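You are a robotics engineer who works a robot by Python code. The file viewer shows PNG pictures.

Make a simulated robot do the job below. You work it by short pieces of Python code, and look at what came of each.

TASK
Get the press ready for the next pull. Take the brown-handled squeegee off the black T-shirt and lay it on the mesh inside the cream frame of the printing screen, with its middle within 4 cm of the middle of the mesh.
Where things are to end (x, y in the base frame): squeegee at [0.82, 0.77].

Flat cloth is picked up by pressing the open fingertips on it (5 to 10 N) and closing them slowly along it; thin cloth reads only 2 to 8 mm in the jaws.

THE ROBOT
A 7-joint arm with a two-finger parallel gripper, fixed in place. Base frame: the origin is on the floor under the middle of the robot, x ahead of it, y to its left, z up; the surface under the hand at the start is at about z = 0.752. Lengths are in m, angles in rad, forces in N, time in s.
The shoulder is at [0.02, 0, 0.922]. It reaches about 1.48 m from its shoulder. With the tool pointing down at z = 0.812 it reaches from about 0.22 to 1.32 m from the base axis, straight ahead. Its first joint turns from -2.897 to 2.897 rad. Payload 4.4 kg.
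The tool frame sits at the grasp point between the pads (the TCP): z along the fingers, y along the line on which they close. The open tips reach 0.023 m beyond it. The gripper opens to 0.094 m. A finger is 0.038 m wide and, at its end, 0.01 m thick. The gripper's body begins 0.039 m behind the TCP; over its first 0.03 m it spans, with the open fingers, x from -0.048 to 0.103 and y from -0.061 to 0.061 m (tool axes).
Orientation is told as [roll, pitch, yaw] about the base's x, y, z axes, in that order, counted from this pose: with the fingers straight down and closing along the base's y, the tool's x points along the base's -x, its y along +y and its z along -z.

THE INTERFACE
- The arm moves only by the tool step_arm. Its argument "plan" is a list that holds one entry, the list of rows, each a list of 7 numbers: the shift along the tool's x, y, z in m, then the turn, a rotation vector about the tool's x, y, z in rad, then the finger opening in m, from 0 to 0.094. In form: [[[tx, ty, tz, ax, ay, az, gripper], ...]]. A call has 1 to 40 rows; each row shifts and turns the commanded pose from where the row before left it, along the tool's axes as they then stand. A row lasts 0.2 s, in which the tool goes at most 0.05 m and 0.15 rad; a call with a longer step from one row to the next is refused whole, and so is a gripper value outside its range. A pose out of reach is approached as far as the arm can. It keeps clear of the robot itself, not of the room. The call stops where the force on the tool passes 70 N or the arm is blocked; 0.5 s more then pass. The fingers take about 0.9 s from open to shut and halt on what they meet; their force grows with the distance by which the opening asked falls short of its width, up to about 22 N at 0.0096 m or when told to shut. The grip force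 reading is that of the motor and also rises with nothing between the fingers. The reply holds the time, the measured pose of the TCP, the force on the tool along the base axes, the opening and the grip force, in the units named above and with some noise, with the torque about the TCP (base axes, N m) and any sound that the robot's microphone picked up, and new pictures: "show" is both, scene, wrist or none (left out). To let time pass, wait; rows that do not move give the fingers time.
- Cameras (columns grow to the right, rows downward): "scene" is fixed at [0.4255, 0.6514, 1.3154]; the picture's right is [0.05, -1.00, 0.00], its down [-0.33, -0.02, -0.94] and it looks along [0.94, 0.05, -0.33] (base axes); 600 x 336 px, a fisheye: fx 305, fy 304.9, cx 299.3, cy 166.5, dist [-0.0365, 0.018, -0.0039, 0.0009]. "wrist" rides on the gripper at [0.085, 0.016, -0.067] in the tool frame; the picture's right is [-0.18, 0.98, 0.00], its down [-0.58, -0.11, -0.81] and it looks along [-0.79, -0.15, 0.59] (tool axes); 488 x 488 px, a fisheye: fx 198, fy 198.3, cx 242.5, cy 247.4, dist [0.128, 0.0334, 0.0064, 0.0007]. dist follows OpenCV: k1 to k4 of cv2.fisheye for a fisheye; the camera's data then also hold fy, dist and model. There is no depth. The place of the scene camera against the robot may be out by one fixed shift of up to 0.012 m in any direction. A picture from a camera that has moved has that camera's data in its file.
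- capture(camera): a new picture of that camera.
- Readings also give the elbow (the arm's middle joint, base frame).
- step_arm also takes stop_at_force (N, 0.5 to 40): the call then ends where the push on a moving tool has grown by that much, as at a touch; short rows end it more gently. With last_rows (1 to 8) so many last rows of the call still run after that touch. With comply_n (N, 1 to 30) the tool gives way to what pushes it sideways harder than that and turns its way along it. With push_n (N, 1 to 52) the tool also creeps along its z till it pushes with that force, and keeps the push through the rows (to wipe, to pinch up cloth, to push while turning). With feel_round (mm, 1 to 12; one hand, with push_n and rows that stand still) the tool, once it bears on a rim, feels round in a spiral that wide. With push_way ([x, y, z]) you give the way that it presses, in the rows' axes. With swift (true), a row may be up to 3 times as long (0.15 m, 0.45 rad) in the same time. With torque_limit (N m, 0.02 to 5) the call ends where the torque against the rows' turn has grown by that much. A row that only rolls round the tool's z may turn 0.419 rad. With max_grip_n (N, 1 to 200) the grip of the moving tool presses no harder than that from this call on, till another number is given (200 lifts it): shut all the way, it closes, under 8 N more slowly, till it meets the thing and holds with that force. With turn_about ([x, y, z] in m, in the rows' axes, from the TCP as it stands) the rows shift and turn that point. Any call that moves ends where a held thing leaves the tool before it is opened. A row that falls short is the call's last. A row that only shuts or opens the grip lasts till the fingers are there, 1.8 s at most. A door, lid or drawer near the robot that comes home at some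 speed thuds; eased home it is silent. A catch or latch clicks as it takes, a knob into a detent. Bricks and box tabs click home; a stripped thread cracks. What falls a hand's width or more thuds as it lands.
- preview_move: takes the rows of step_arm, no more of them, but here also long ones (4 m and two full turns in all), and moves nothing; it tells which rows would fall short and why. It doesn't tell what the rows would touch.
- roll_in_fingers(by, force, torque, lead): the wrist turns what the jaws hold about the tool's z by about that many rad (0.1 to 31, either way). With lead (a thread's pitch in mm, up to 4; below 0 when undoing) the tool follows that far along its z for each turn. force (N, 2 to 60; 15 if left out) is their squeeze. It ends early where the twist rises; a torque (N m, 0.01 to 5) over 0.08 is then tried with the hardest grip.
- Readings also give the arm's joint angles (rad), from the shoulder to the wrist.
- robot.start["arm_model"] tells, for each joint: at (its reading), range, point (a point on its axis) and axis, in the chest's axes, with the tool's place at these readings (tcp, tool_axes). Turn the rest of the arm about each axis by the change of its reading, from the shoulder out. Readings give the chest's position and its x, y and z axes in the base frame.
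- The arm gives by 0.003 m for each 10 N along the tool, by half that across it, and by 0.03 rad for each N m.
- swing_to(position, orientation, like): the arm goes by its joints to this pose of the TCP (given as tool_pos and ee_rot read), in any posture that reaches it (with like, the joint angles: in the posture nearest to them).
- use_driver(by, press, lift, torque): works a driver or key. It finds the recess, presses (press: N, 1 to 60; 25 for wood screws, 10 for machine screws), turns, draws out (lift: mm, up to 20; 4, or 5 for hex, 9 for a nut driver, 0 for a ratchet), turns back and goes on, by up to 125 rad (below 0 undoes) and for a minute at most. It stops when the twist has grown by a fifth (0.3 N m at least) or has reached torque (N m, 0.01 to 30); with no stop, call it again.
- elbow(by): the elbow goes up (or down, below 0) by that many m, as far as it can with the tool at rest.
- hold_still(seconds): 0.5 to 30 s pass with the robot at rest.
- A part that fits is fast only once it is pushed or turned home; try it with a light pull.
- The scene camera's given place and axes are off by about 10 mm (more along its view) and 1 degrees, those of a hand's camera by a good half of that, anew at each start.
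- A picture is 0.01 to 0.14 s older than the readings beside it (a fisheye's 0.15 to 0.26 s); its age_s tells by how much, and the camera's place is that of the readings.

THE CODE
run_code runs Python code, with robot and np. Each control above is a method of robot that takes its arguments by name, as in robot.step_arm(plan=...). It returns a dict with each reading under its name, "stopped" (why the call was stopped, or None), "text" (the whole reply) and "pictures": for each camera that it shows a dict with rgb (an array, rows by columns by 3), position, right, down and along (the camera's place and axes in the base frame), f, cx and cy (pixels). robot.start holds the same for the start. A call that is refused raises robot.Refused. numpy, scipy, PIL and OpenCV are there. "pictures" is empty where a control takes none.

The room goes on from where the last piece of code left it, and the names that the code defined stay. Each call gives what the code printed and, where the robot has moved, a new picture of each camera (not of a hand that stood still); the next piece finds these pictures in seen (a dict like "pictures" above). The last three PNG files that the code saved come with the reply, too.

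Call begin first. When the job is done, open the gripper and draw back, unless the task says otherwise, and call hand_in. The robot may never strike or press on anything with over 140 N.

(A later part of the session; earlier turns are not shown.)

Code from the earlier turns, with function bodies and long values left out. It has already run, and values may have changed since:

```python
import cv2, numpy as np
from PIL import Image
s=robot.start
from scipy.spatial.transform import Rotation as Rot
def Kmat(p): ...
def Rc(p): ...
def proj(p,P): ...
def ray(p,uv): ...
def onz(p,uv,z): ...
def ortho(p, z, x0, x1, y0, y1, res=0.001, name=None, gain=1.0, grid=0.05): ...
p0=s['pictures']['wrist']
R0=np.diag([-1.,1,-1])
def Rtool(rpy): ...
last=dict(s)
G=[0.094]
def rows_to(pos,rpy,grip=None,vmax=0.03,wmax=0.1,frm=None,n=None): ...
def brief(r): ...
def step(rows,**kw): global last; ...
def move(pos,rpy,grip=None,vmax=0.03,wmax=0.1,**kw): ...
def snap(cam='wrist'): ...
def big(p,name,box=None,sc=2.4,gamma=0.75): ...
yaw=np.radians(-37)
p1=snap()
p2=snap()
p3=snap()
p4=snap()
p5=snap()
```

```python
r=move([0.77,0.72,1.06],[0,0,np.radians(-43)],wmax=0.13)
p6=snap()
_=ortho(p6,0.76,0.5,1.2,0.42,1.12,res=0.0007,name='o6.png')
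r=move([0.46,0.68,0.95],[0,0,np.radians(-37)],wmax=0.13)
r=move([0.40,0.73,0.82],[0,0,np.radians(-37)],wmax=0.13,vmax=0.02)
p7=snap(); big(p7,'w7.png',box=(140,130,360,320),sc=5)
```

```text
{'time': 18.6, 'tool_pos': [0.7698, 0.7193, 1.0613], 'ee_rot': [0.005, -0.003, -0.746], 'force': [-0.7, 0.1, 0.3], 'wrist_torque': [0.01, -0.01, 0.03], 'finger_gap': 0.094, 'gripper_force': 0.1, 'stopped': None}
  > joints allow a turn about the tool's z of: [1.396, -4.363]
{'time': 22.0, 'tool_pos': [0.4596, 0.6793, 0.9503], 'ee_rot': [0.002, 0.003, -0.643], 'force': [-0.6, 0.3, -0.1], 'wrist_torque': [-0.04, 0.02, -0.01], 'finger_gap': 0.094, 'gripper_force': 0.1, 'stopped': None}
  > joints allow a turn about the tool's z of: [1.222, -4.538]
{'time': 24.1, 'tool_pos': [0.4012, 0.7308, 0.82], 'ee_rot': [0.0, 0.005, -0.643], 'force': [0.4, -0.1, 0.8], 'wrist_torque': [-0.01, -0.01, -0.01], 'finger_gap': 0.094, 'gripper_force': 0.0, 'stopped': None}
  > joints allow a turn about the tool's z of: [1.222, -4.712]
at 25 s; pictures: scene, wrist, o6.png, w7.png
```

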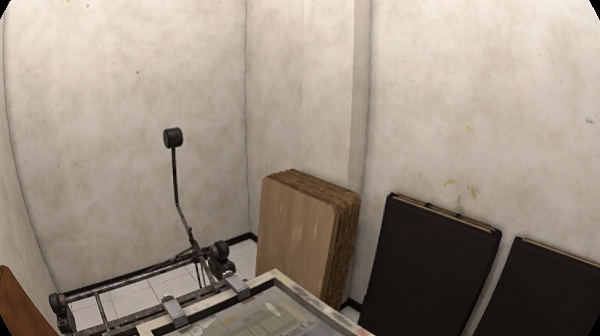

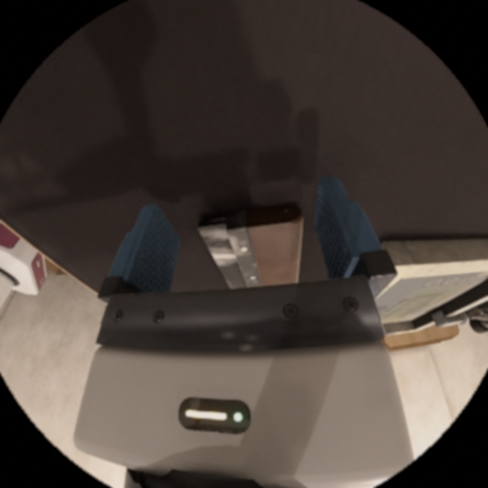

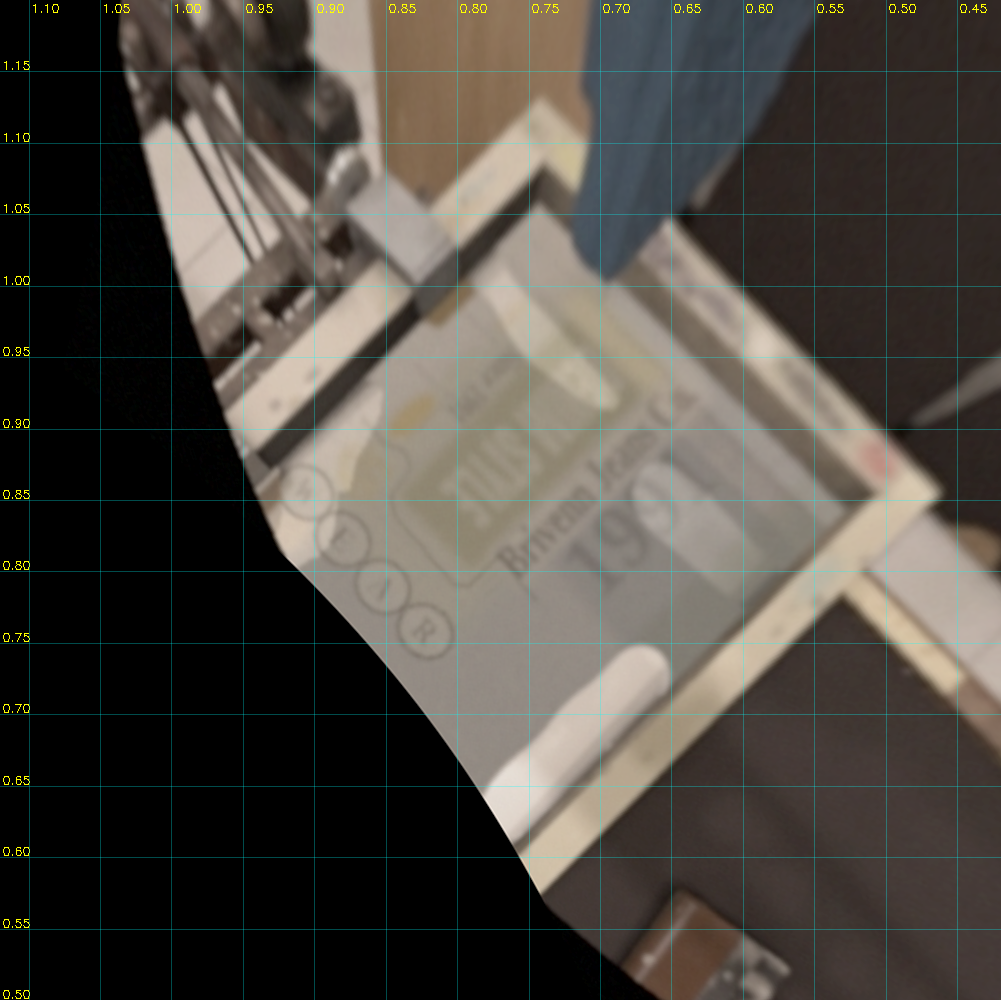

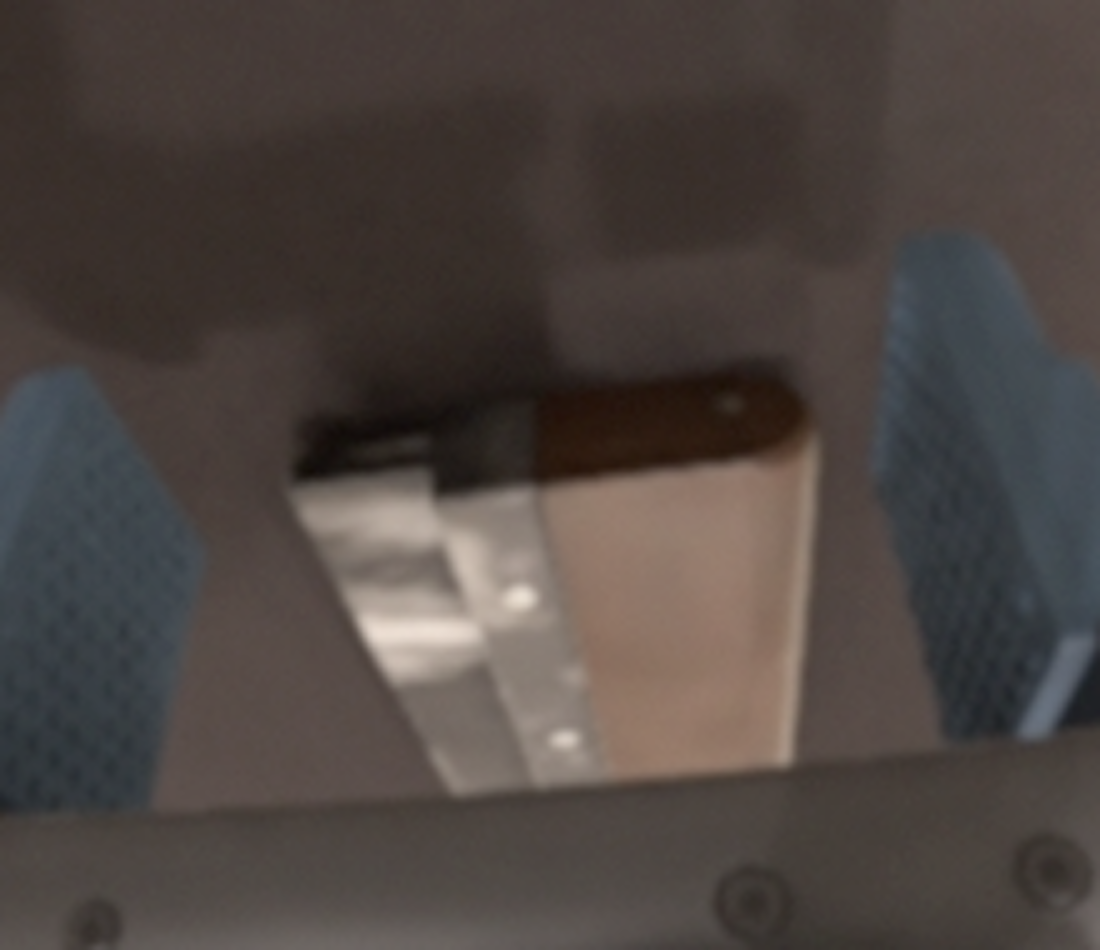

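```python
from scipy.optimize import least_squares
def U(uv,sc=2.4,box=(0,0)): return (np.array(uv,float)+.5)/sc-.5+np.array(box)
P={0:p0,1:p1,2:p2,3:p3,4:p4,5:p5,6:p6,7:p7}
raw={'A':{0:(748,222),1:(547,215),2:(723,397),3:(620,562),7:(521,597)},
'B':{0:(697,298),1:(574,348),2:(599,413),3:(605,494),4:(754,29),7:(564,739)},
'C':{0:(654,363),1:(596,449),2:(480,434),3:(586,401),4:(632,63)},
'D':{0:(725,146),1:(438,158),2:(788,303),3:(679,573),7:(290,484)},
'E':{0:(594,370),1:(541,489),2:(398,372),3:(661,316)},
'F':{0:(724,367),1:(687,393),2:(552,499),3:(498,458),4:(700,161)},
'K':{0:(871,381),1:(934,277),2:(668,618),4:(821,330)},
'R':{4:(638,520),5:(711,227),3:(55,422),1:(1055,472)}}
obs=[]
for n,d in raw.items():
    for i,uv in d.items():
        obs.append((n,i,U(uv,1176/488) if i==0 else U(uv,5,(140,130)) if i==7 else U(uv)))
obs.append(('R',6,proj(p6,[1.2-630*0.0007,1.12-426*0.0007,0.76])))
def corr(p,c):
    q=dict(p); R=Rc(p); q['position']=p['position']+R.T@c[:3]
    R2=Rot.from_rotvec(c[3:6]).as_matrix()@R
    q['right'],q['down'],q['along']=R2; return q
def BA(obs,P):
    names=sorted({o[0] for o in obs})
    x0=np.concatenate([np.zeros(6)]+[onz(P[[o for o in obs if o[0]==n][0][1]],[o for o in obs if o[0]==n][0][2],0.77) for n in names])
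    def f(x):
        Q={i:corr(p,x[:6]) for i,p in P.items()}
        res=[(proj(Q[i],x[6+3*names.index(n):9+3*names.index(n)])-uv)/0.7 for n,i,uv in obs]
        return np.concatenate(res+[x[:3]/0.004,x[3:6]/0.01])
    sol=least_squares(f,x0,loss='soft_l1')
    cov=np.linalg.inv(sol.jac.T@sol.jac)
    print('c',sol.x[:6].round(4),'sd',np.sqrt(np.diag(cov))[:6].round(4),'rms',np.sqrt(np.mean(sol.fun**2))*.7)
    pts={n:sol.x[6+3*k:9+3*k] for k,n in enumerate(names)}
    for n in names: print(n,pts[n].round(4))
    return sol.x[:6],pts,sol
C,pts,sol=BA(obs,P)
for k,o in enumerate(obs): print(o[0],o[1],(sol.fun[2*k:2*k+2]*.7).round(1),end='; ')
d=pts['E']-pts['D']; print('\nlen',np.linalg.norm(d),np.degrees(np.arctan2(d[1],d[0])))
d=pts['C']-pts['A']; print('len',np.linalg.norm(d),np.degrees(np.arctan2(d[1],d[0])))
```

```text
c [ 0.0023  0.0004  0.0004  0.0003  0.0046 -0.003 ] sd [0.001  0.0033 0.0025 0.0031 0.0042 0.0017] rms 0.5184921849003558
A [0.4426 0.6902 0.7838]
B [0.4858 0.657  0.7837]
C [0.5296 0.6239 0.7841]
D [0.4    0.679  0.7755]
E [0.5309 0.5788 0.776 ]
F [0.5404 0.6759 0.7819]
K [0.5559 0.7849 0.8005]
R [0.7589 0.8228 0.7709]
A 0 [0.6 0.4]; A 1 [-0.6  0.3]; A 2 [ 0.4 -0.6]; A 3 [-0.2 -0.1]; A 7 [ 0.5 -0. ]; B 0 [ 0.8 -0.2]; B 1 [-0.3  0.3]; B 2 [-0.  -0.4]; B 3 [ 0.7 -0.1]; B 4 [0.  0.6]; B 7 [0.3 0.1]; C 0 [0.8 0.1]; C 1 [-0.7 -0. ]; C 2 [-0.1 -0. ]; C 3 [ 0.4 -0. ]; C 4 [-0.   0.6]; D 0 [0.8 0.2]; D 1 [-0.4 -0.1]; D 2 [-0.1 -0.4]; D 3 [-0.8 -0.3]; D 7 [0.  0.2]; E 0 [ 0.5 -0.3]; E 1 [0.5 0. ]; E 2 [-1.1 -0.5]; E 3 [-0.1  0.3]; F 0 [ 0.9 -0.5]; F 1 [-0.5  0.6]; F 2 [0.4 0.2]; F 3 [ 0.  -0.4]; F 4 [0.  0.2]; K 0 [1.  0.6]; K 1 [-0.7 -0.2]; K 2 [0.2 0.3]; K 4 [-0.4  0.1]; R 4 [ 0.5 -0.3]; R 5 [-0.4  0.1]; R 3 [-1.5  0.1]; R 1 [-1.8 -0. ]; R 6 [-0.  -1.6];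 
len 0.1648752008276052 -37.439361011912005
len 0.10948300342417122 -37.3184510247002
at 25 s; pictures: none, as the robot has not moved
```

```python
ang=np.radians(-37.4); ea=np.array([np.cos(ang),np.sin(ang),0]); eb=np.array([-np.sin(ang),np.cos(ang),0]); ez=np.array([0,0,1.])
D=pts['D'].copy(); O=np.array([D[0],D[1],0])
def plane_img(p,O,u,v,ur,vr,res,name=None,gamma=0.6,gr=0.01):
    us=np.arange(ur[0],ur[1],res); vs=np.arange(vr[1],vr[0],-res)
    Uu,Vv=np.meshgrid(us,vs)
    uv=proj(p,O+Uu[...,None]*u+Vv[...,None]*v).astype(np.float32)
    im=cv2.remap(np.ascontiguousarray(p['rgb']),uv[...,0],uv[...,1],cv2.INTER_CUBIC)
    im=(255*(im/255.)**gamma).astype(np.uint8)
    ov=im.copy()
    for x in np.arange(np.ceil(ur[0]/gr)*gr,ur[1],gr):
        c=int(round((x-ur[0])/res)); cv2.line(ov,(c,0),(c,im.shape[0]),(0,255,255),1)
    for y in np.arange(np.ceil(vr[0]/gr)*gr,vr[1],gr):
        c=int(round((vr[1]-y)/res)); cv2.line(ov,(0,c),(im.shape[1],c),(0,255,255),1)
    im=cv2.addWeighted(ov,.2,im,.8,0)
    for x in np.arange(np.ceil(ur[0]/gr)*gr,ur[1],gr): cv2.putText(im,'%d'%round(x*1000),(int((x-ur[0])/res)+2,12),0,0.4,(255,255,0),1)
    for y in np.arange(np.ceil(vr[0]/gr)*gr,vr[1],gr): cv2.putText(im,'%d'%round(y*1000),(2,int((vr[1]-y)/res)-2),0,0.4,(255,255,0),1)
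    if name: Image.fromarray(im).save(name)
    return im
Q={i:corr(p,C) for i,p in P.items()}
a=plane_img(Q[7],O,eb,ez,(-0.02,0.11),(0.74,0.80),0.000125)
b=plane_img(Q[3],O+ea*0.165,eb,ez,(-0.02,0.11),(0.74,0.80),0.000125)
Image.fromarray(np.vstack([a,b])).save('end.png')
ims=[plane_img(Q[i],O+ez*0.772,eb,ea,(-0.02,0.11),(-0.02,0.19),0.0003) for i in (1,3,4)]
Image.fromarray(np.hstack(ims)).save('top.png')
for i in Q: print(i,((Q[i]['position']-O)@np.array([ea,eb,ez]).T).round(3))
```

```text
0 [ 0.011 -0.085  1.116]
1 [-0.011  0.055  0.986]
2 [ 0.068 -0.08   0.967]
3 [0.245 0.016 0.969]
4 [0.16  0.036 1.068]
5 [0.252 0.244 1.095]
6 [0.189 0.281 1.127]
7 [-0.112  0.059  0.887]
at 25 s; pictures: end.png, top.png
```

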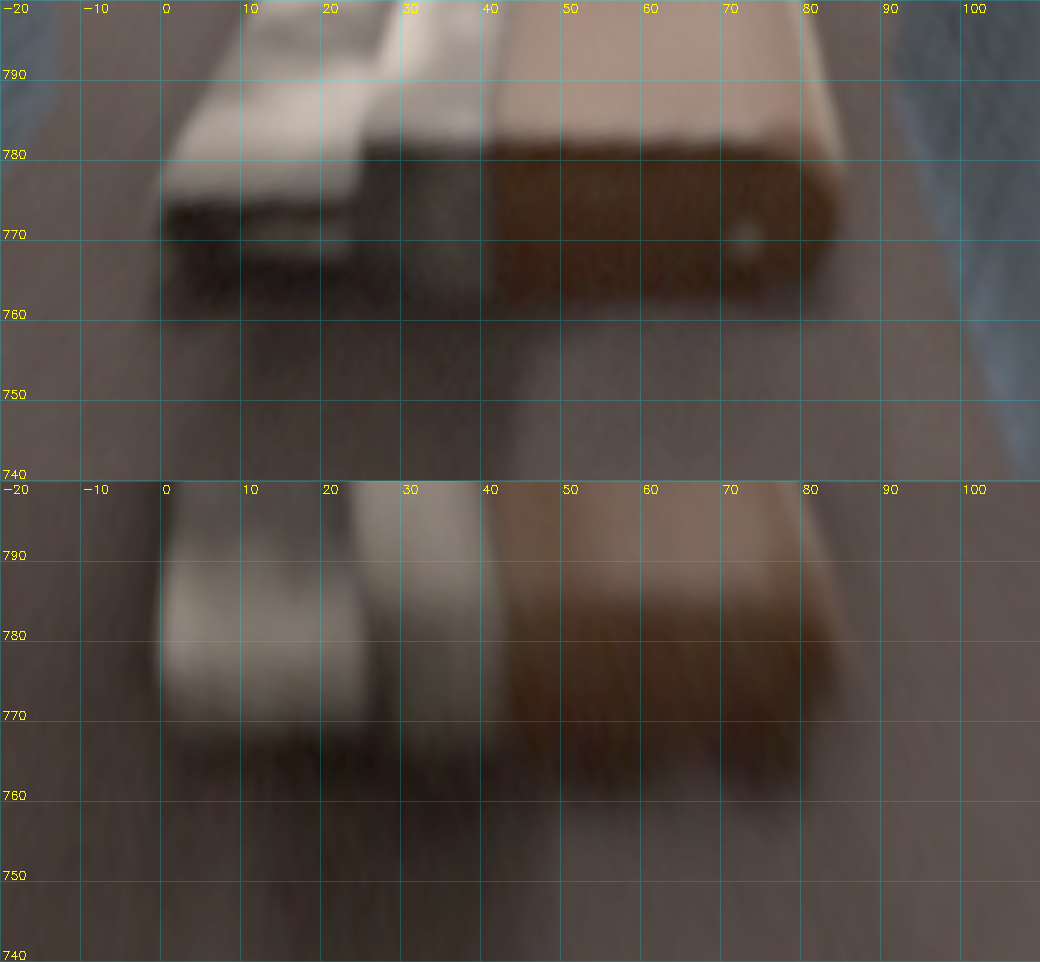

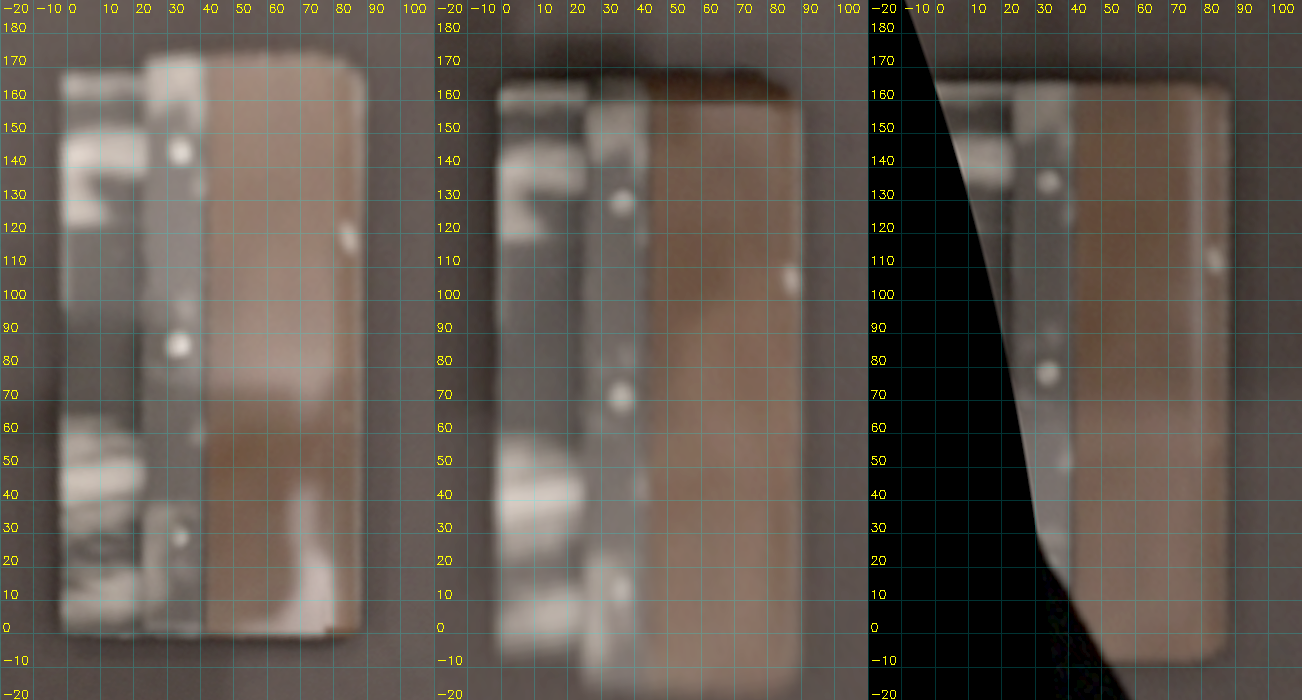

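```python
gc=O+0.0825*ea+0.0428*eb; print(gc)
r=move([0.40,0.73,0.85],[0,0,ang],vmax=0.02)
r=move([gc[0],gc[1],0.85],[0,0,ang],vmax=0.02)
r=move([gc[0],gc[1],0.816],[0,0,ang],vmax=0.01)
p8=snap(); q8=corr(p8,C)
def overlay(p,lines,name,box=(90,60,400,320),sc=4):
    im=p['rgb'][box[1]:box[3],box[0]:box[2]]
    im=cv2.resize((255*(im/255.)**0.65).astype(np.uint8),None,fx=sc,fy=sc,interpolation=cv2.INTER_CUBIC)
    for a,b,col in lines:
        L=np.linspace(a,b,30); uv=(proj(p,L)-np.array(box[:2])+.5)*sc-.5
        cv2.polylines(im,[np.round(uv).astype(np.int32)],False,col,1,cv2.LINE_AA)
    Image.fromarray(im).save(name)
def toolpt(r,v): return np.array(r['tool_pos'])+Rtool(r['ee_rot'])@np.array(v)
def fingerlines(r,g=0.047):
    L=[]
    for sg in (-1,1):
        c=[(-0.019,sg*g,-0.02),(-0.019,sg*g,0.023),(0.019,sg*g,0.023),(0.019,sg*g,-0.02)]
        for i in range(3): L.append((toolpt(r,c[i]),toolpt(r,c[i+1]),(0,255,0)))
    return L
def sq(a,b,z): return O+a*ea+b*eb+z*ez
SL=[(sq(0,0,.7755),sq(.165,0,.7755),(255,0,0)),(sq(0,.086,.772),sq(.165,.086,.772),(255,0,0))]
rr=robot.hold_still(seconds=0.5); brief(rr)
overlay(q8,SL+fingerlines(rr),'ov.png')
```

```text
[0.49155864 0.66291204 0.        ]
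{'time': 25.5, 'tool_pos': [0.4002, 0.729, 0.8491], 'ee_rot': [-0.004, -0.002, -0.652], 'force': [-0.1, 0.4, -0.5], 'wrist_torque': [-0.01, 0.01, 0.0], 'finger_gap': 0.094, 'gripper_force': 0.0, 'stopped': None}
  > joints allow a turn about the tool's z of: [1.222, -4.712]
{'time': 27.2, 'tool_pos': [0.4905, 0.663, 0.8509], 'ee_rot': [-0.004, -0.002, -0.652], 'force': [-0.3, 0.1, -0.3], 'wrist_torque': [0.0, 0.0, 0.04], 'finger_gap': 0.094, 'gripper_force': 0.0, 'stopped': None}
  > joints allow a turn about the tool's z of: [1.396, -4.538]
{'time': 28.5, 'tool_pos': [0.4921, 0.663, 0.8168], 'ee_rot': [0.006, -0.003, -0.659], 'force': [-1.0, 0.1, 1.1], 'wrist_torque': [0.01, -0.04, 0.0], 'finger_gap': 0.094, 'gripper_force': 0.2, 'stopped': None}
  > joints allow a turn about the tool's z of: [1.396, -4.538]
{'time': 29.5, 'tool_pos': [0.492, 0.6629, 0.8165], 'ee_rot': [0.006, -0.003, -0.659], 'force': [-0.8, 0.3, 0.0], 'wrist_torque': [-0.03, 0.0, 0.01], 'finger_gap': 0.094, 'gripper_force': 0.0, 'stopped': None}
  > mean force: [0.32, 0.49, 0.05]
at 30 s; pictures: scene, wrist, ov.png
```

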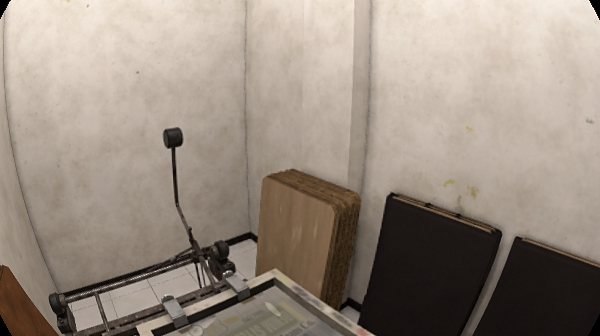

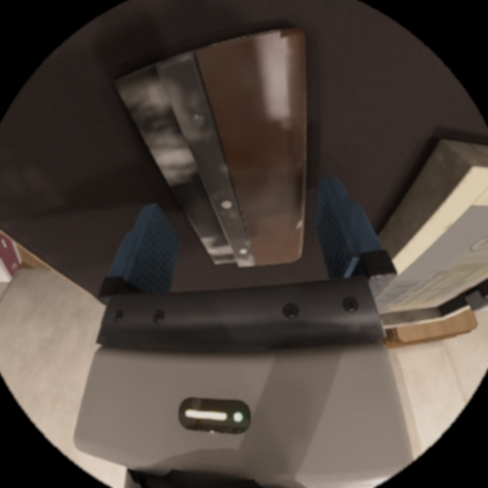

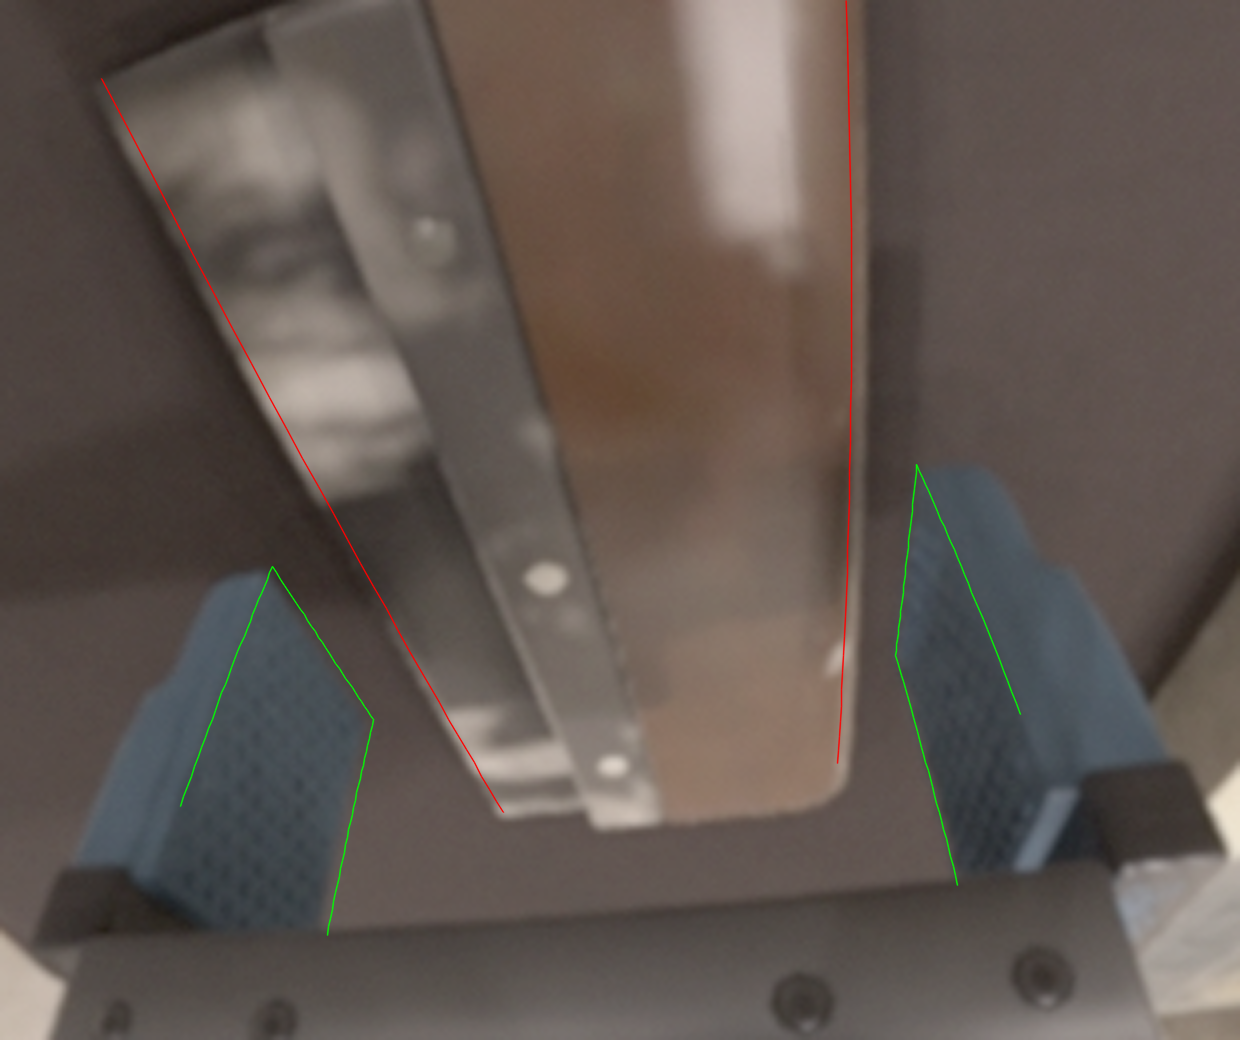

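```python
last=rr
gc=O+0.0825*ea+0.0434*eb
r=move([gc[0],gc[1],0.795],[0,0,ang],vmax=0.004,stop_at_force=3)
p9=snap(); q9=corr(p9,C)
rr=robot.hold_still(seconds=0.5); brief(rr)
print((np.array(rr['tool_pos'])-O)@np.array([ea,eb,ez]).T)
overlay(q9,SL+fingerlines(rr),'ov.png')
```

```text
{'time': 31.3, 'tool_pos': [0.4903, 0.664, 0.7932], 'ee_rot': [0.0, 0.001, -0.653], 'force': [0.3, -0.3, 0.6], 'wrist_torque': [0.0, 0.03, -0.02], 'finger_gap': 0.094, 'gripper_force': 0.0, 'stopped': None}
  > joints allow a turn about the tool's z of: [1.396, -4.538]
{'time': 32.3, 'tool_pos': [0.4903, 0.664, 0.7932], 'ee_rot': [0.0, 0.0, -0.653], 'force': [-0.2, -1.1, -0.3], 'wrist_torque': [0.0, 0.01, 0.0], 'finger_gap': 0.094, 'gripper_force': 0.0, 'stopped': None}
  > mean force: [0.06, 0.22, -0.11]
[0.08083932 0.04289983 0.7932    ]
at 32 s; pictures: scene, wrist, ov.png
```

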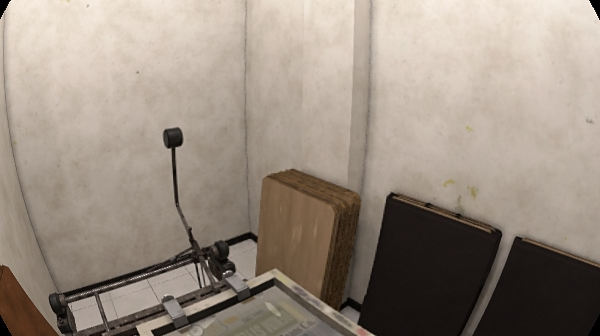

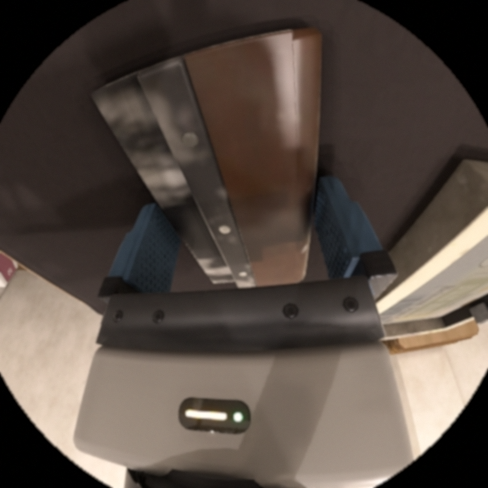

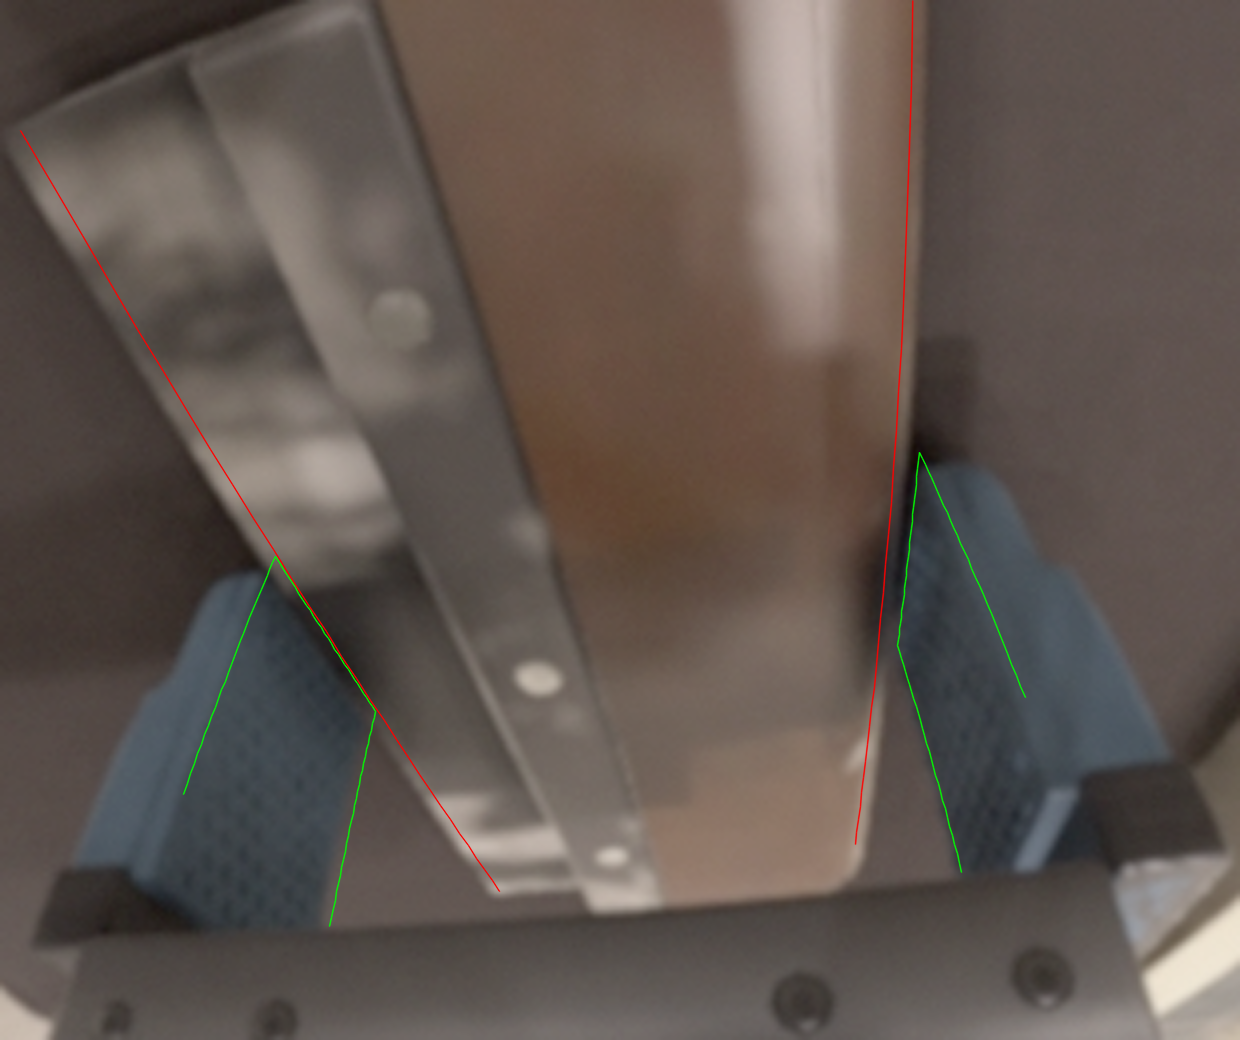

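```python
r=step([[0,0,0.001,0,0,0,0.094]]*20,stop_at_force=2.5)
rr=robot.hold_still(seconds=0.5); brief(rr)
print((np.array(rr['tool_pos'])-O)@np.array([ea,eb,ez]).T)
p10=snap(); big(p10,'w10.png',box=(70,10,400,320),sc=3.5,gamma=0.6)
```

```text
{'time': 35.0, 'tool_pos': [0.4918, 0.6641, 0.785], 'ee_rot': [0.0, 0.0, -0.653], 'force': [-0.1, -0.3, 0.5], 'wrist_torque': [0.0, -0.02, 0.0], 'finger_gap': 0.094, 'gripper_force': 0.0, 'stopped': "stopped in row 11: the force on the tool changed by as much as was asked; the commanded pose now lies on the row's line, as far along as the tool got"}
  > joints allow a turn about the tool's z of: [1.396, -4.538]
  > stopped in row 11: the force on the tool changed by as much as was asked; the commanded pose now lies on the row's line, as far along as the tool got
{'time': 35.5, 'tool_pos': [0.4918, 0.6641, 0.785], 'ee_rot': [0.0, 0.0, -0.653], 'force': [0.3, -0.4, 0.4], 'wrist_torque': [0.01, 0.01, 0.0], 'finger_gap': 0.094, 'gripper_force': 0.0, 'stopped': None}
  > mean force: [0.27, -0.12, 0.49]
[0.0819702  0.04389033 0.785     ]
at 36 s; pictures: scene, wrist, w10.png
```

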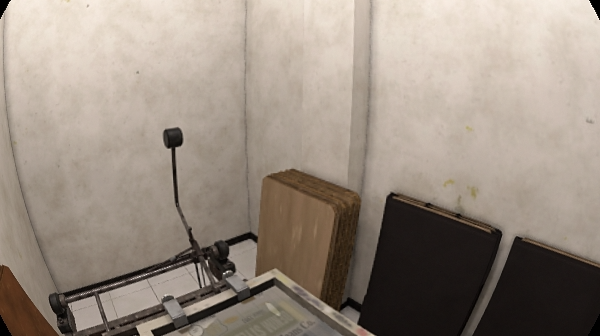

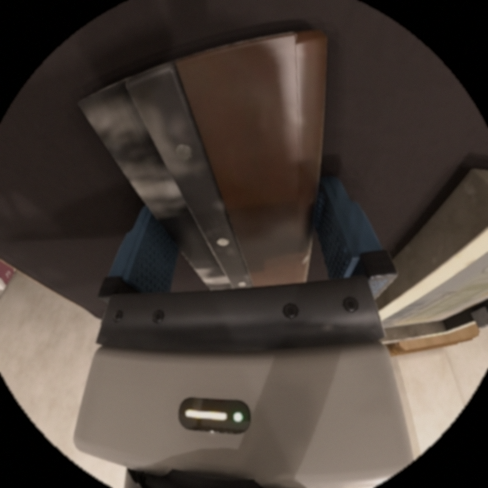

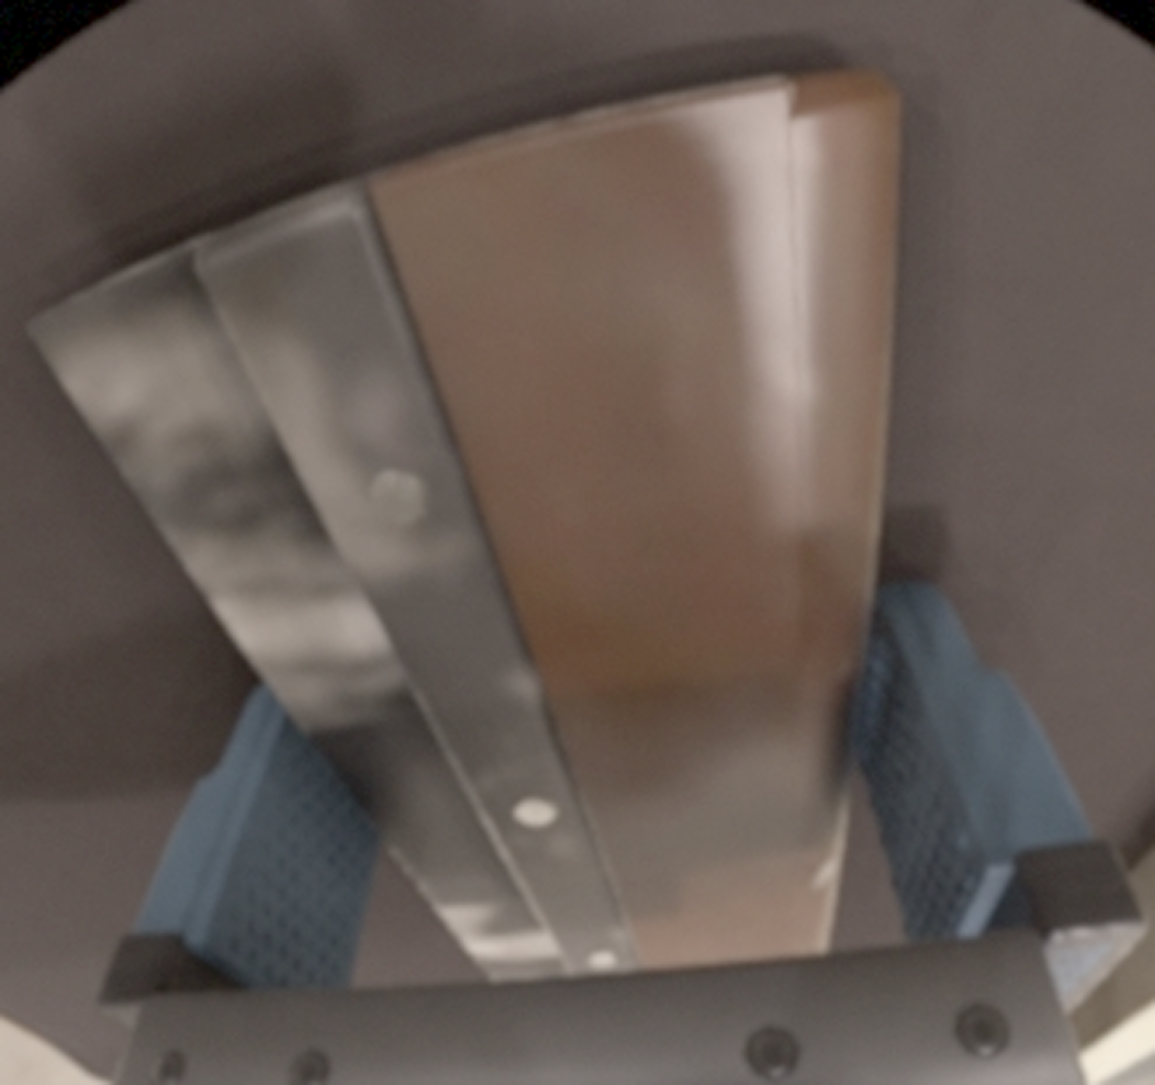

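```python
r=step([[0,0,-0.0018,0,0,0,0.094],[0,0,0,0,0,0,0.094]])
r=step([[0,0,0,0,0,0,0.090],[0,0,0,0,0,0,0.086],[0,0,0,0,0,0,0.082],[0,0,0,0,0,0,0.07],[0,0,0,0,0,0,0.07],[0,0,0,0,0,0,0.07]],max_grip_n=18)
rr=robot.hold_still(seconds=0.7); brief(rr); grasp=rr
p11=snap(); big(p11,'w11.png',box=(70,10,400,320),sc=3,gamma=0.6)
```

```text
{'time': 36.6, 'tool_pos': [0.4916, 0.6638, 0.7856], 'ee_rot': [0.0, 0.0, -0.653], 'force': [-0.4, -0.2, -0.4], 'wrist_torque': [0.0, 0.01, -0.04], 'finger_gap': 0.094, 'gripper_force': 0.0, 'stopped': None}
  > joints allow a turn about the tool's z of: [1.396, -4.538]
{'time': 38.6, 'tool_pos': [0.4916, 0.6637, 0.7856], 'ee_rot': [-0.002, 0.0, -0.653], 'force': [0.0, -0.3, 0.1], 'wrist_torque': [-0.03, 0.01, 0.0], 'finger_gap': 0.0875, 'gripper_force': 18.2, 'stopped': None}
  > mean force: [0.02, -0.02, 0.17]
  > joints allow a turn about the tool's z of: [1.396, -4.538]
{'time': 39.3, 'tool_pos': [0.4916, 0.6637, 0.7856], 'ee_rot': [-0.002, 0.0, -0.653], 'force': [-0.1, 0.9, -0.3], 'wrist_torque': [0.0, 0.0, 0.01], 'finger_gap': 0.0875, 'gripper_force': 17.6, 'stopped': None}
  > mean force: [-0.13, -0.2, 0.12]
at 40 s; pictures: scene, wrist, w11.png
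```

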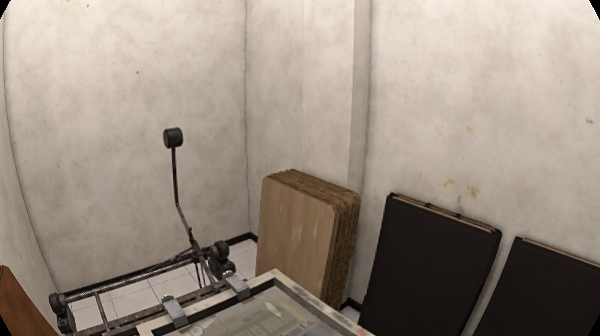

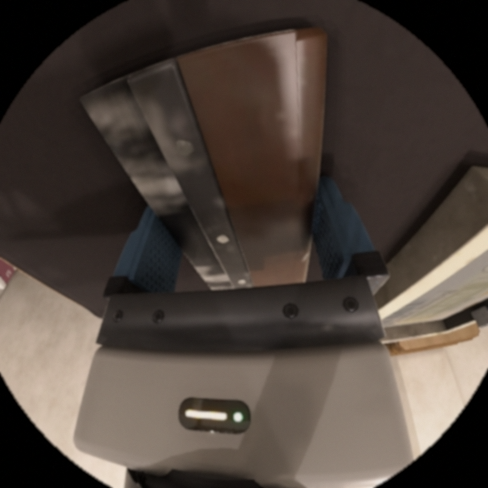

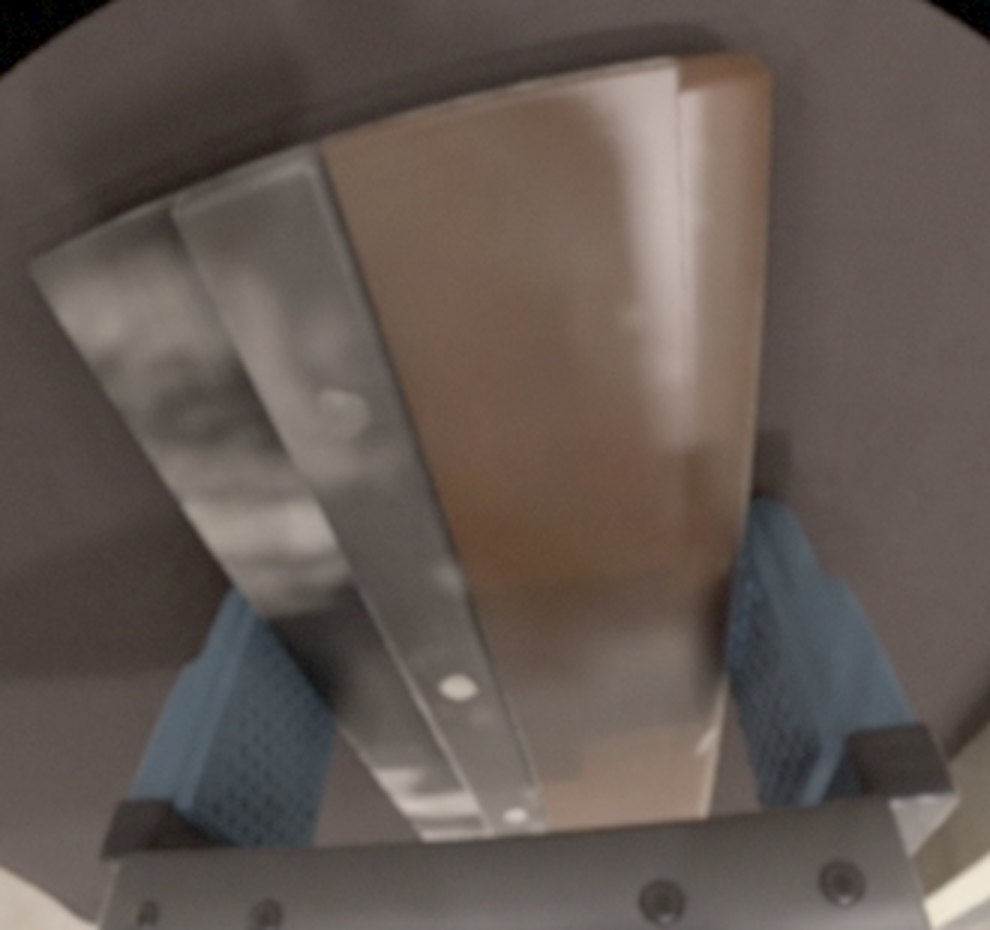

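```python
r=step([[0,0,-0.004,0,0,0,0.07]]*5)
rr=robot.hold_still(seconds=1.5); brief(rr)
p12=snap(); big(p12,'w12.png',box=(70,10,400,320),sc=3,gamma=0.6)
```

```text
{'time': 41.1, 'tool_pos': [0.4912, 0.6633, 0.8063], 'ee_rot': [-0.002, 0.0, -0.653], 'force': [0.3, -0.2, -1.8], 'wrist_torque': [-0.01, 0.02, 0.01], 'finger_gap': 0.0875, 'gripper_force': 17.3, 'stopped': None}
  > joints allow a turn about the tool's z of: [1.396, -4.538]
{'time': 42.6, 'tool_pos': [0.4913, 0.6633, 0.806], 'ee_rot': [-0.002, 0.0, -0.653], 'force': [0.2, 0.3, -2.9], 'wrist_torque': [-0.03, -0.01, 0.0], 'finger_gap': 0.0875, 'gripper_force': 17.4, 'stopped': None}
  > mean force: [0.04, 0.08, -2.26]
at 43 s; pictures: scene, wrist, w12.png
```

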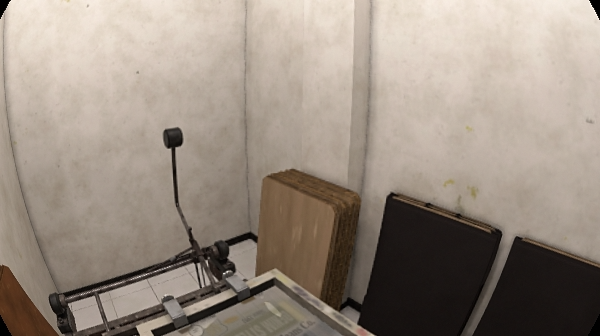

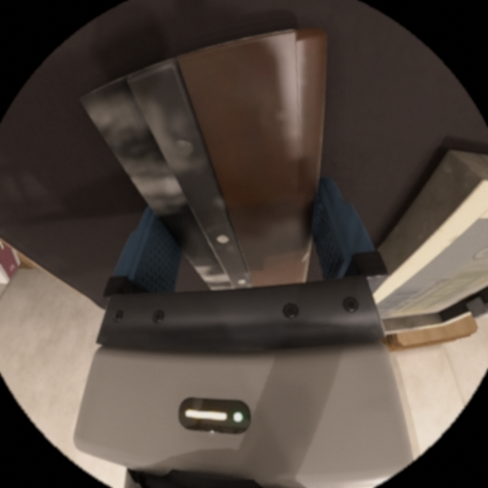

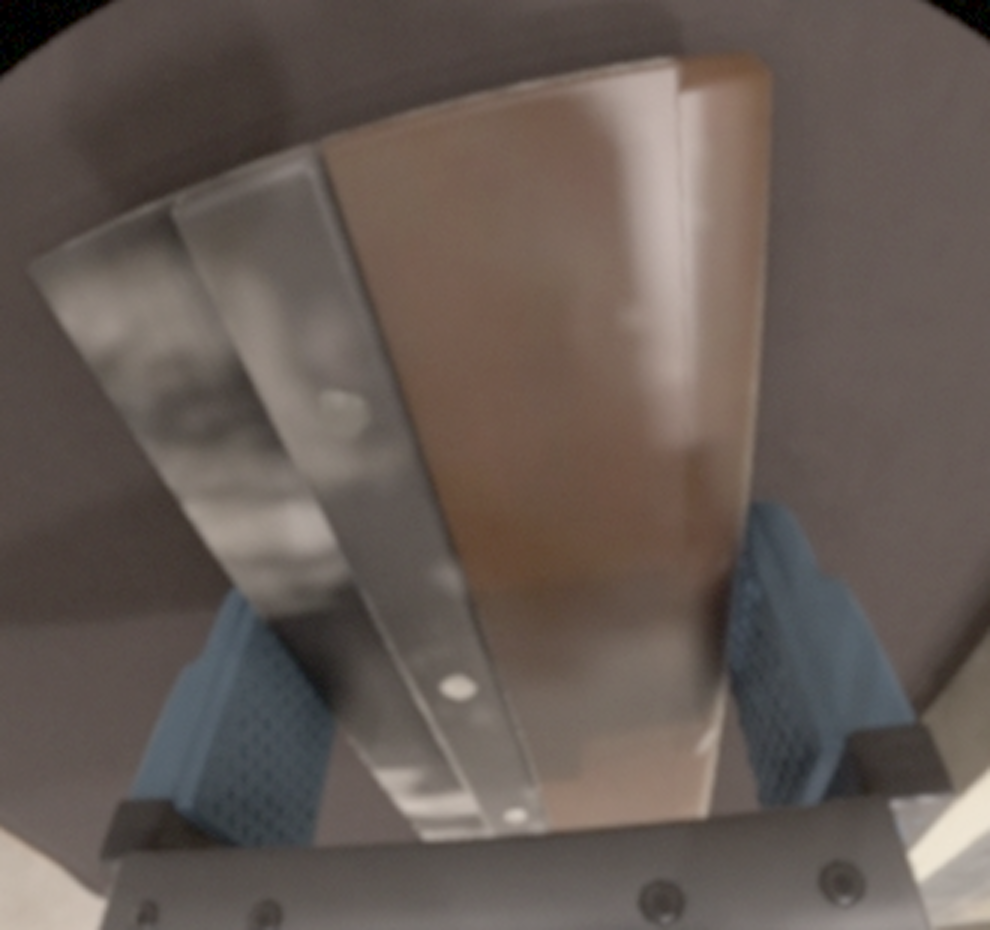

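```python
c1=pts['K']; c2=onz(Q[4],U((220,436)),0.8005); c3=onz(Q[4],U((754,638)),0.8005)
c4=onz(Q[6],proj(p6,[1.2-97*0.0007,1.12-541*0.0007,0.76]),0.8005); c2b=onz(Q[6],proj(p6,[1.2-493*0.0007,1.12-942*0.0007,0.76]),0.8005)
print(c1,c2,c2b,c3,c4,(c1+c4)/2,(c2+c3)/2)
d=c2b-c1; fa=np.arctan2(d[1],d[0]); print(np.degrees(fa))
last=rr
r=move([0.4913,0.6633,0.88],[0,0,ang],vmax=0.012)
r=move([0.82,0.77,0.88],[0,0,np.radians(-44)],vmax=0.018)
rr=robot.hold_still(seconds=1.0); brief(rr)
p13=snap(); big(p13,'w13.png')
```

```text
[0.55591798 0.78488608 0.80049338] [0.84093773 0.49894011 0.8005    ] [0.84051784 0.4965924  0.8005    ] [0.80005623 1.02859003 0.8005    ] [1.08853492 0.74510411 0.8005    ] [0.82222645 0.7649951  0.80049669] [0.82049698 0.76376507 0.8005    ]
-45.36941902690676
{'time': 44.9, 'tool_pos': [0.4895, 0.6634, 0.882], 'ee_rot': [-0.002, 0.0, -0.653], 'force': [-0.9, 0.4, -2.0], 'wrist_torque': [0.0, 0.01, 0.01], 'finger_gap': 0.0875, 'gripper_force': 17.2, 'stopped': None}
  > joints allow a turn about the tool's z of: [1.396, -4.538]
{'time': 49.4, 'tool_pos': [0.8224, 0.7712, 0.8797], 'ee_rot': [0.008, -0.001, -0.763], 'force': [0.0, -0.8, -2.2], 'wrist_torque': [-0.01, 0.03, 0.01], 'finger_gap': 0.0875, 'gripper_force': 18.1, 'stopped': None}
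  > joints allow a turn about the tool's z of: [1.396, -4.538]
{'time': 50.4, 'tool_pos': [0.8222, 0.7711, 0.8797], 'ee_rot': [0.008, -0.001, -0.763], 'force': [-0.3, 0.5, -1.2], 'wrist_torque': [0.0, 0.01, -0.03], 'finger_gap': 0.0875, 'gripper_force': 17.2, 'stopped': None}
  > mean force: [0.16, 0.19, -1.92]
at 51 s; pictures: scene, wrist, w13.png
```

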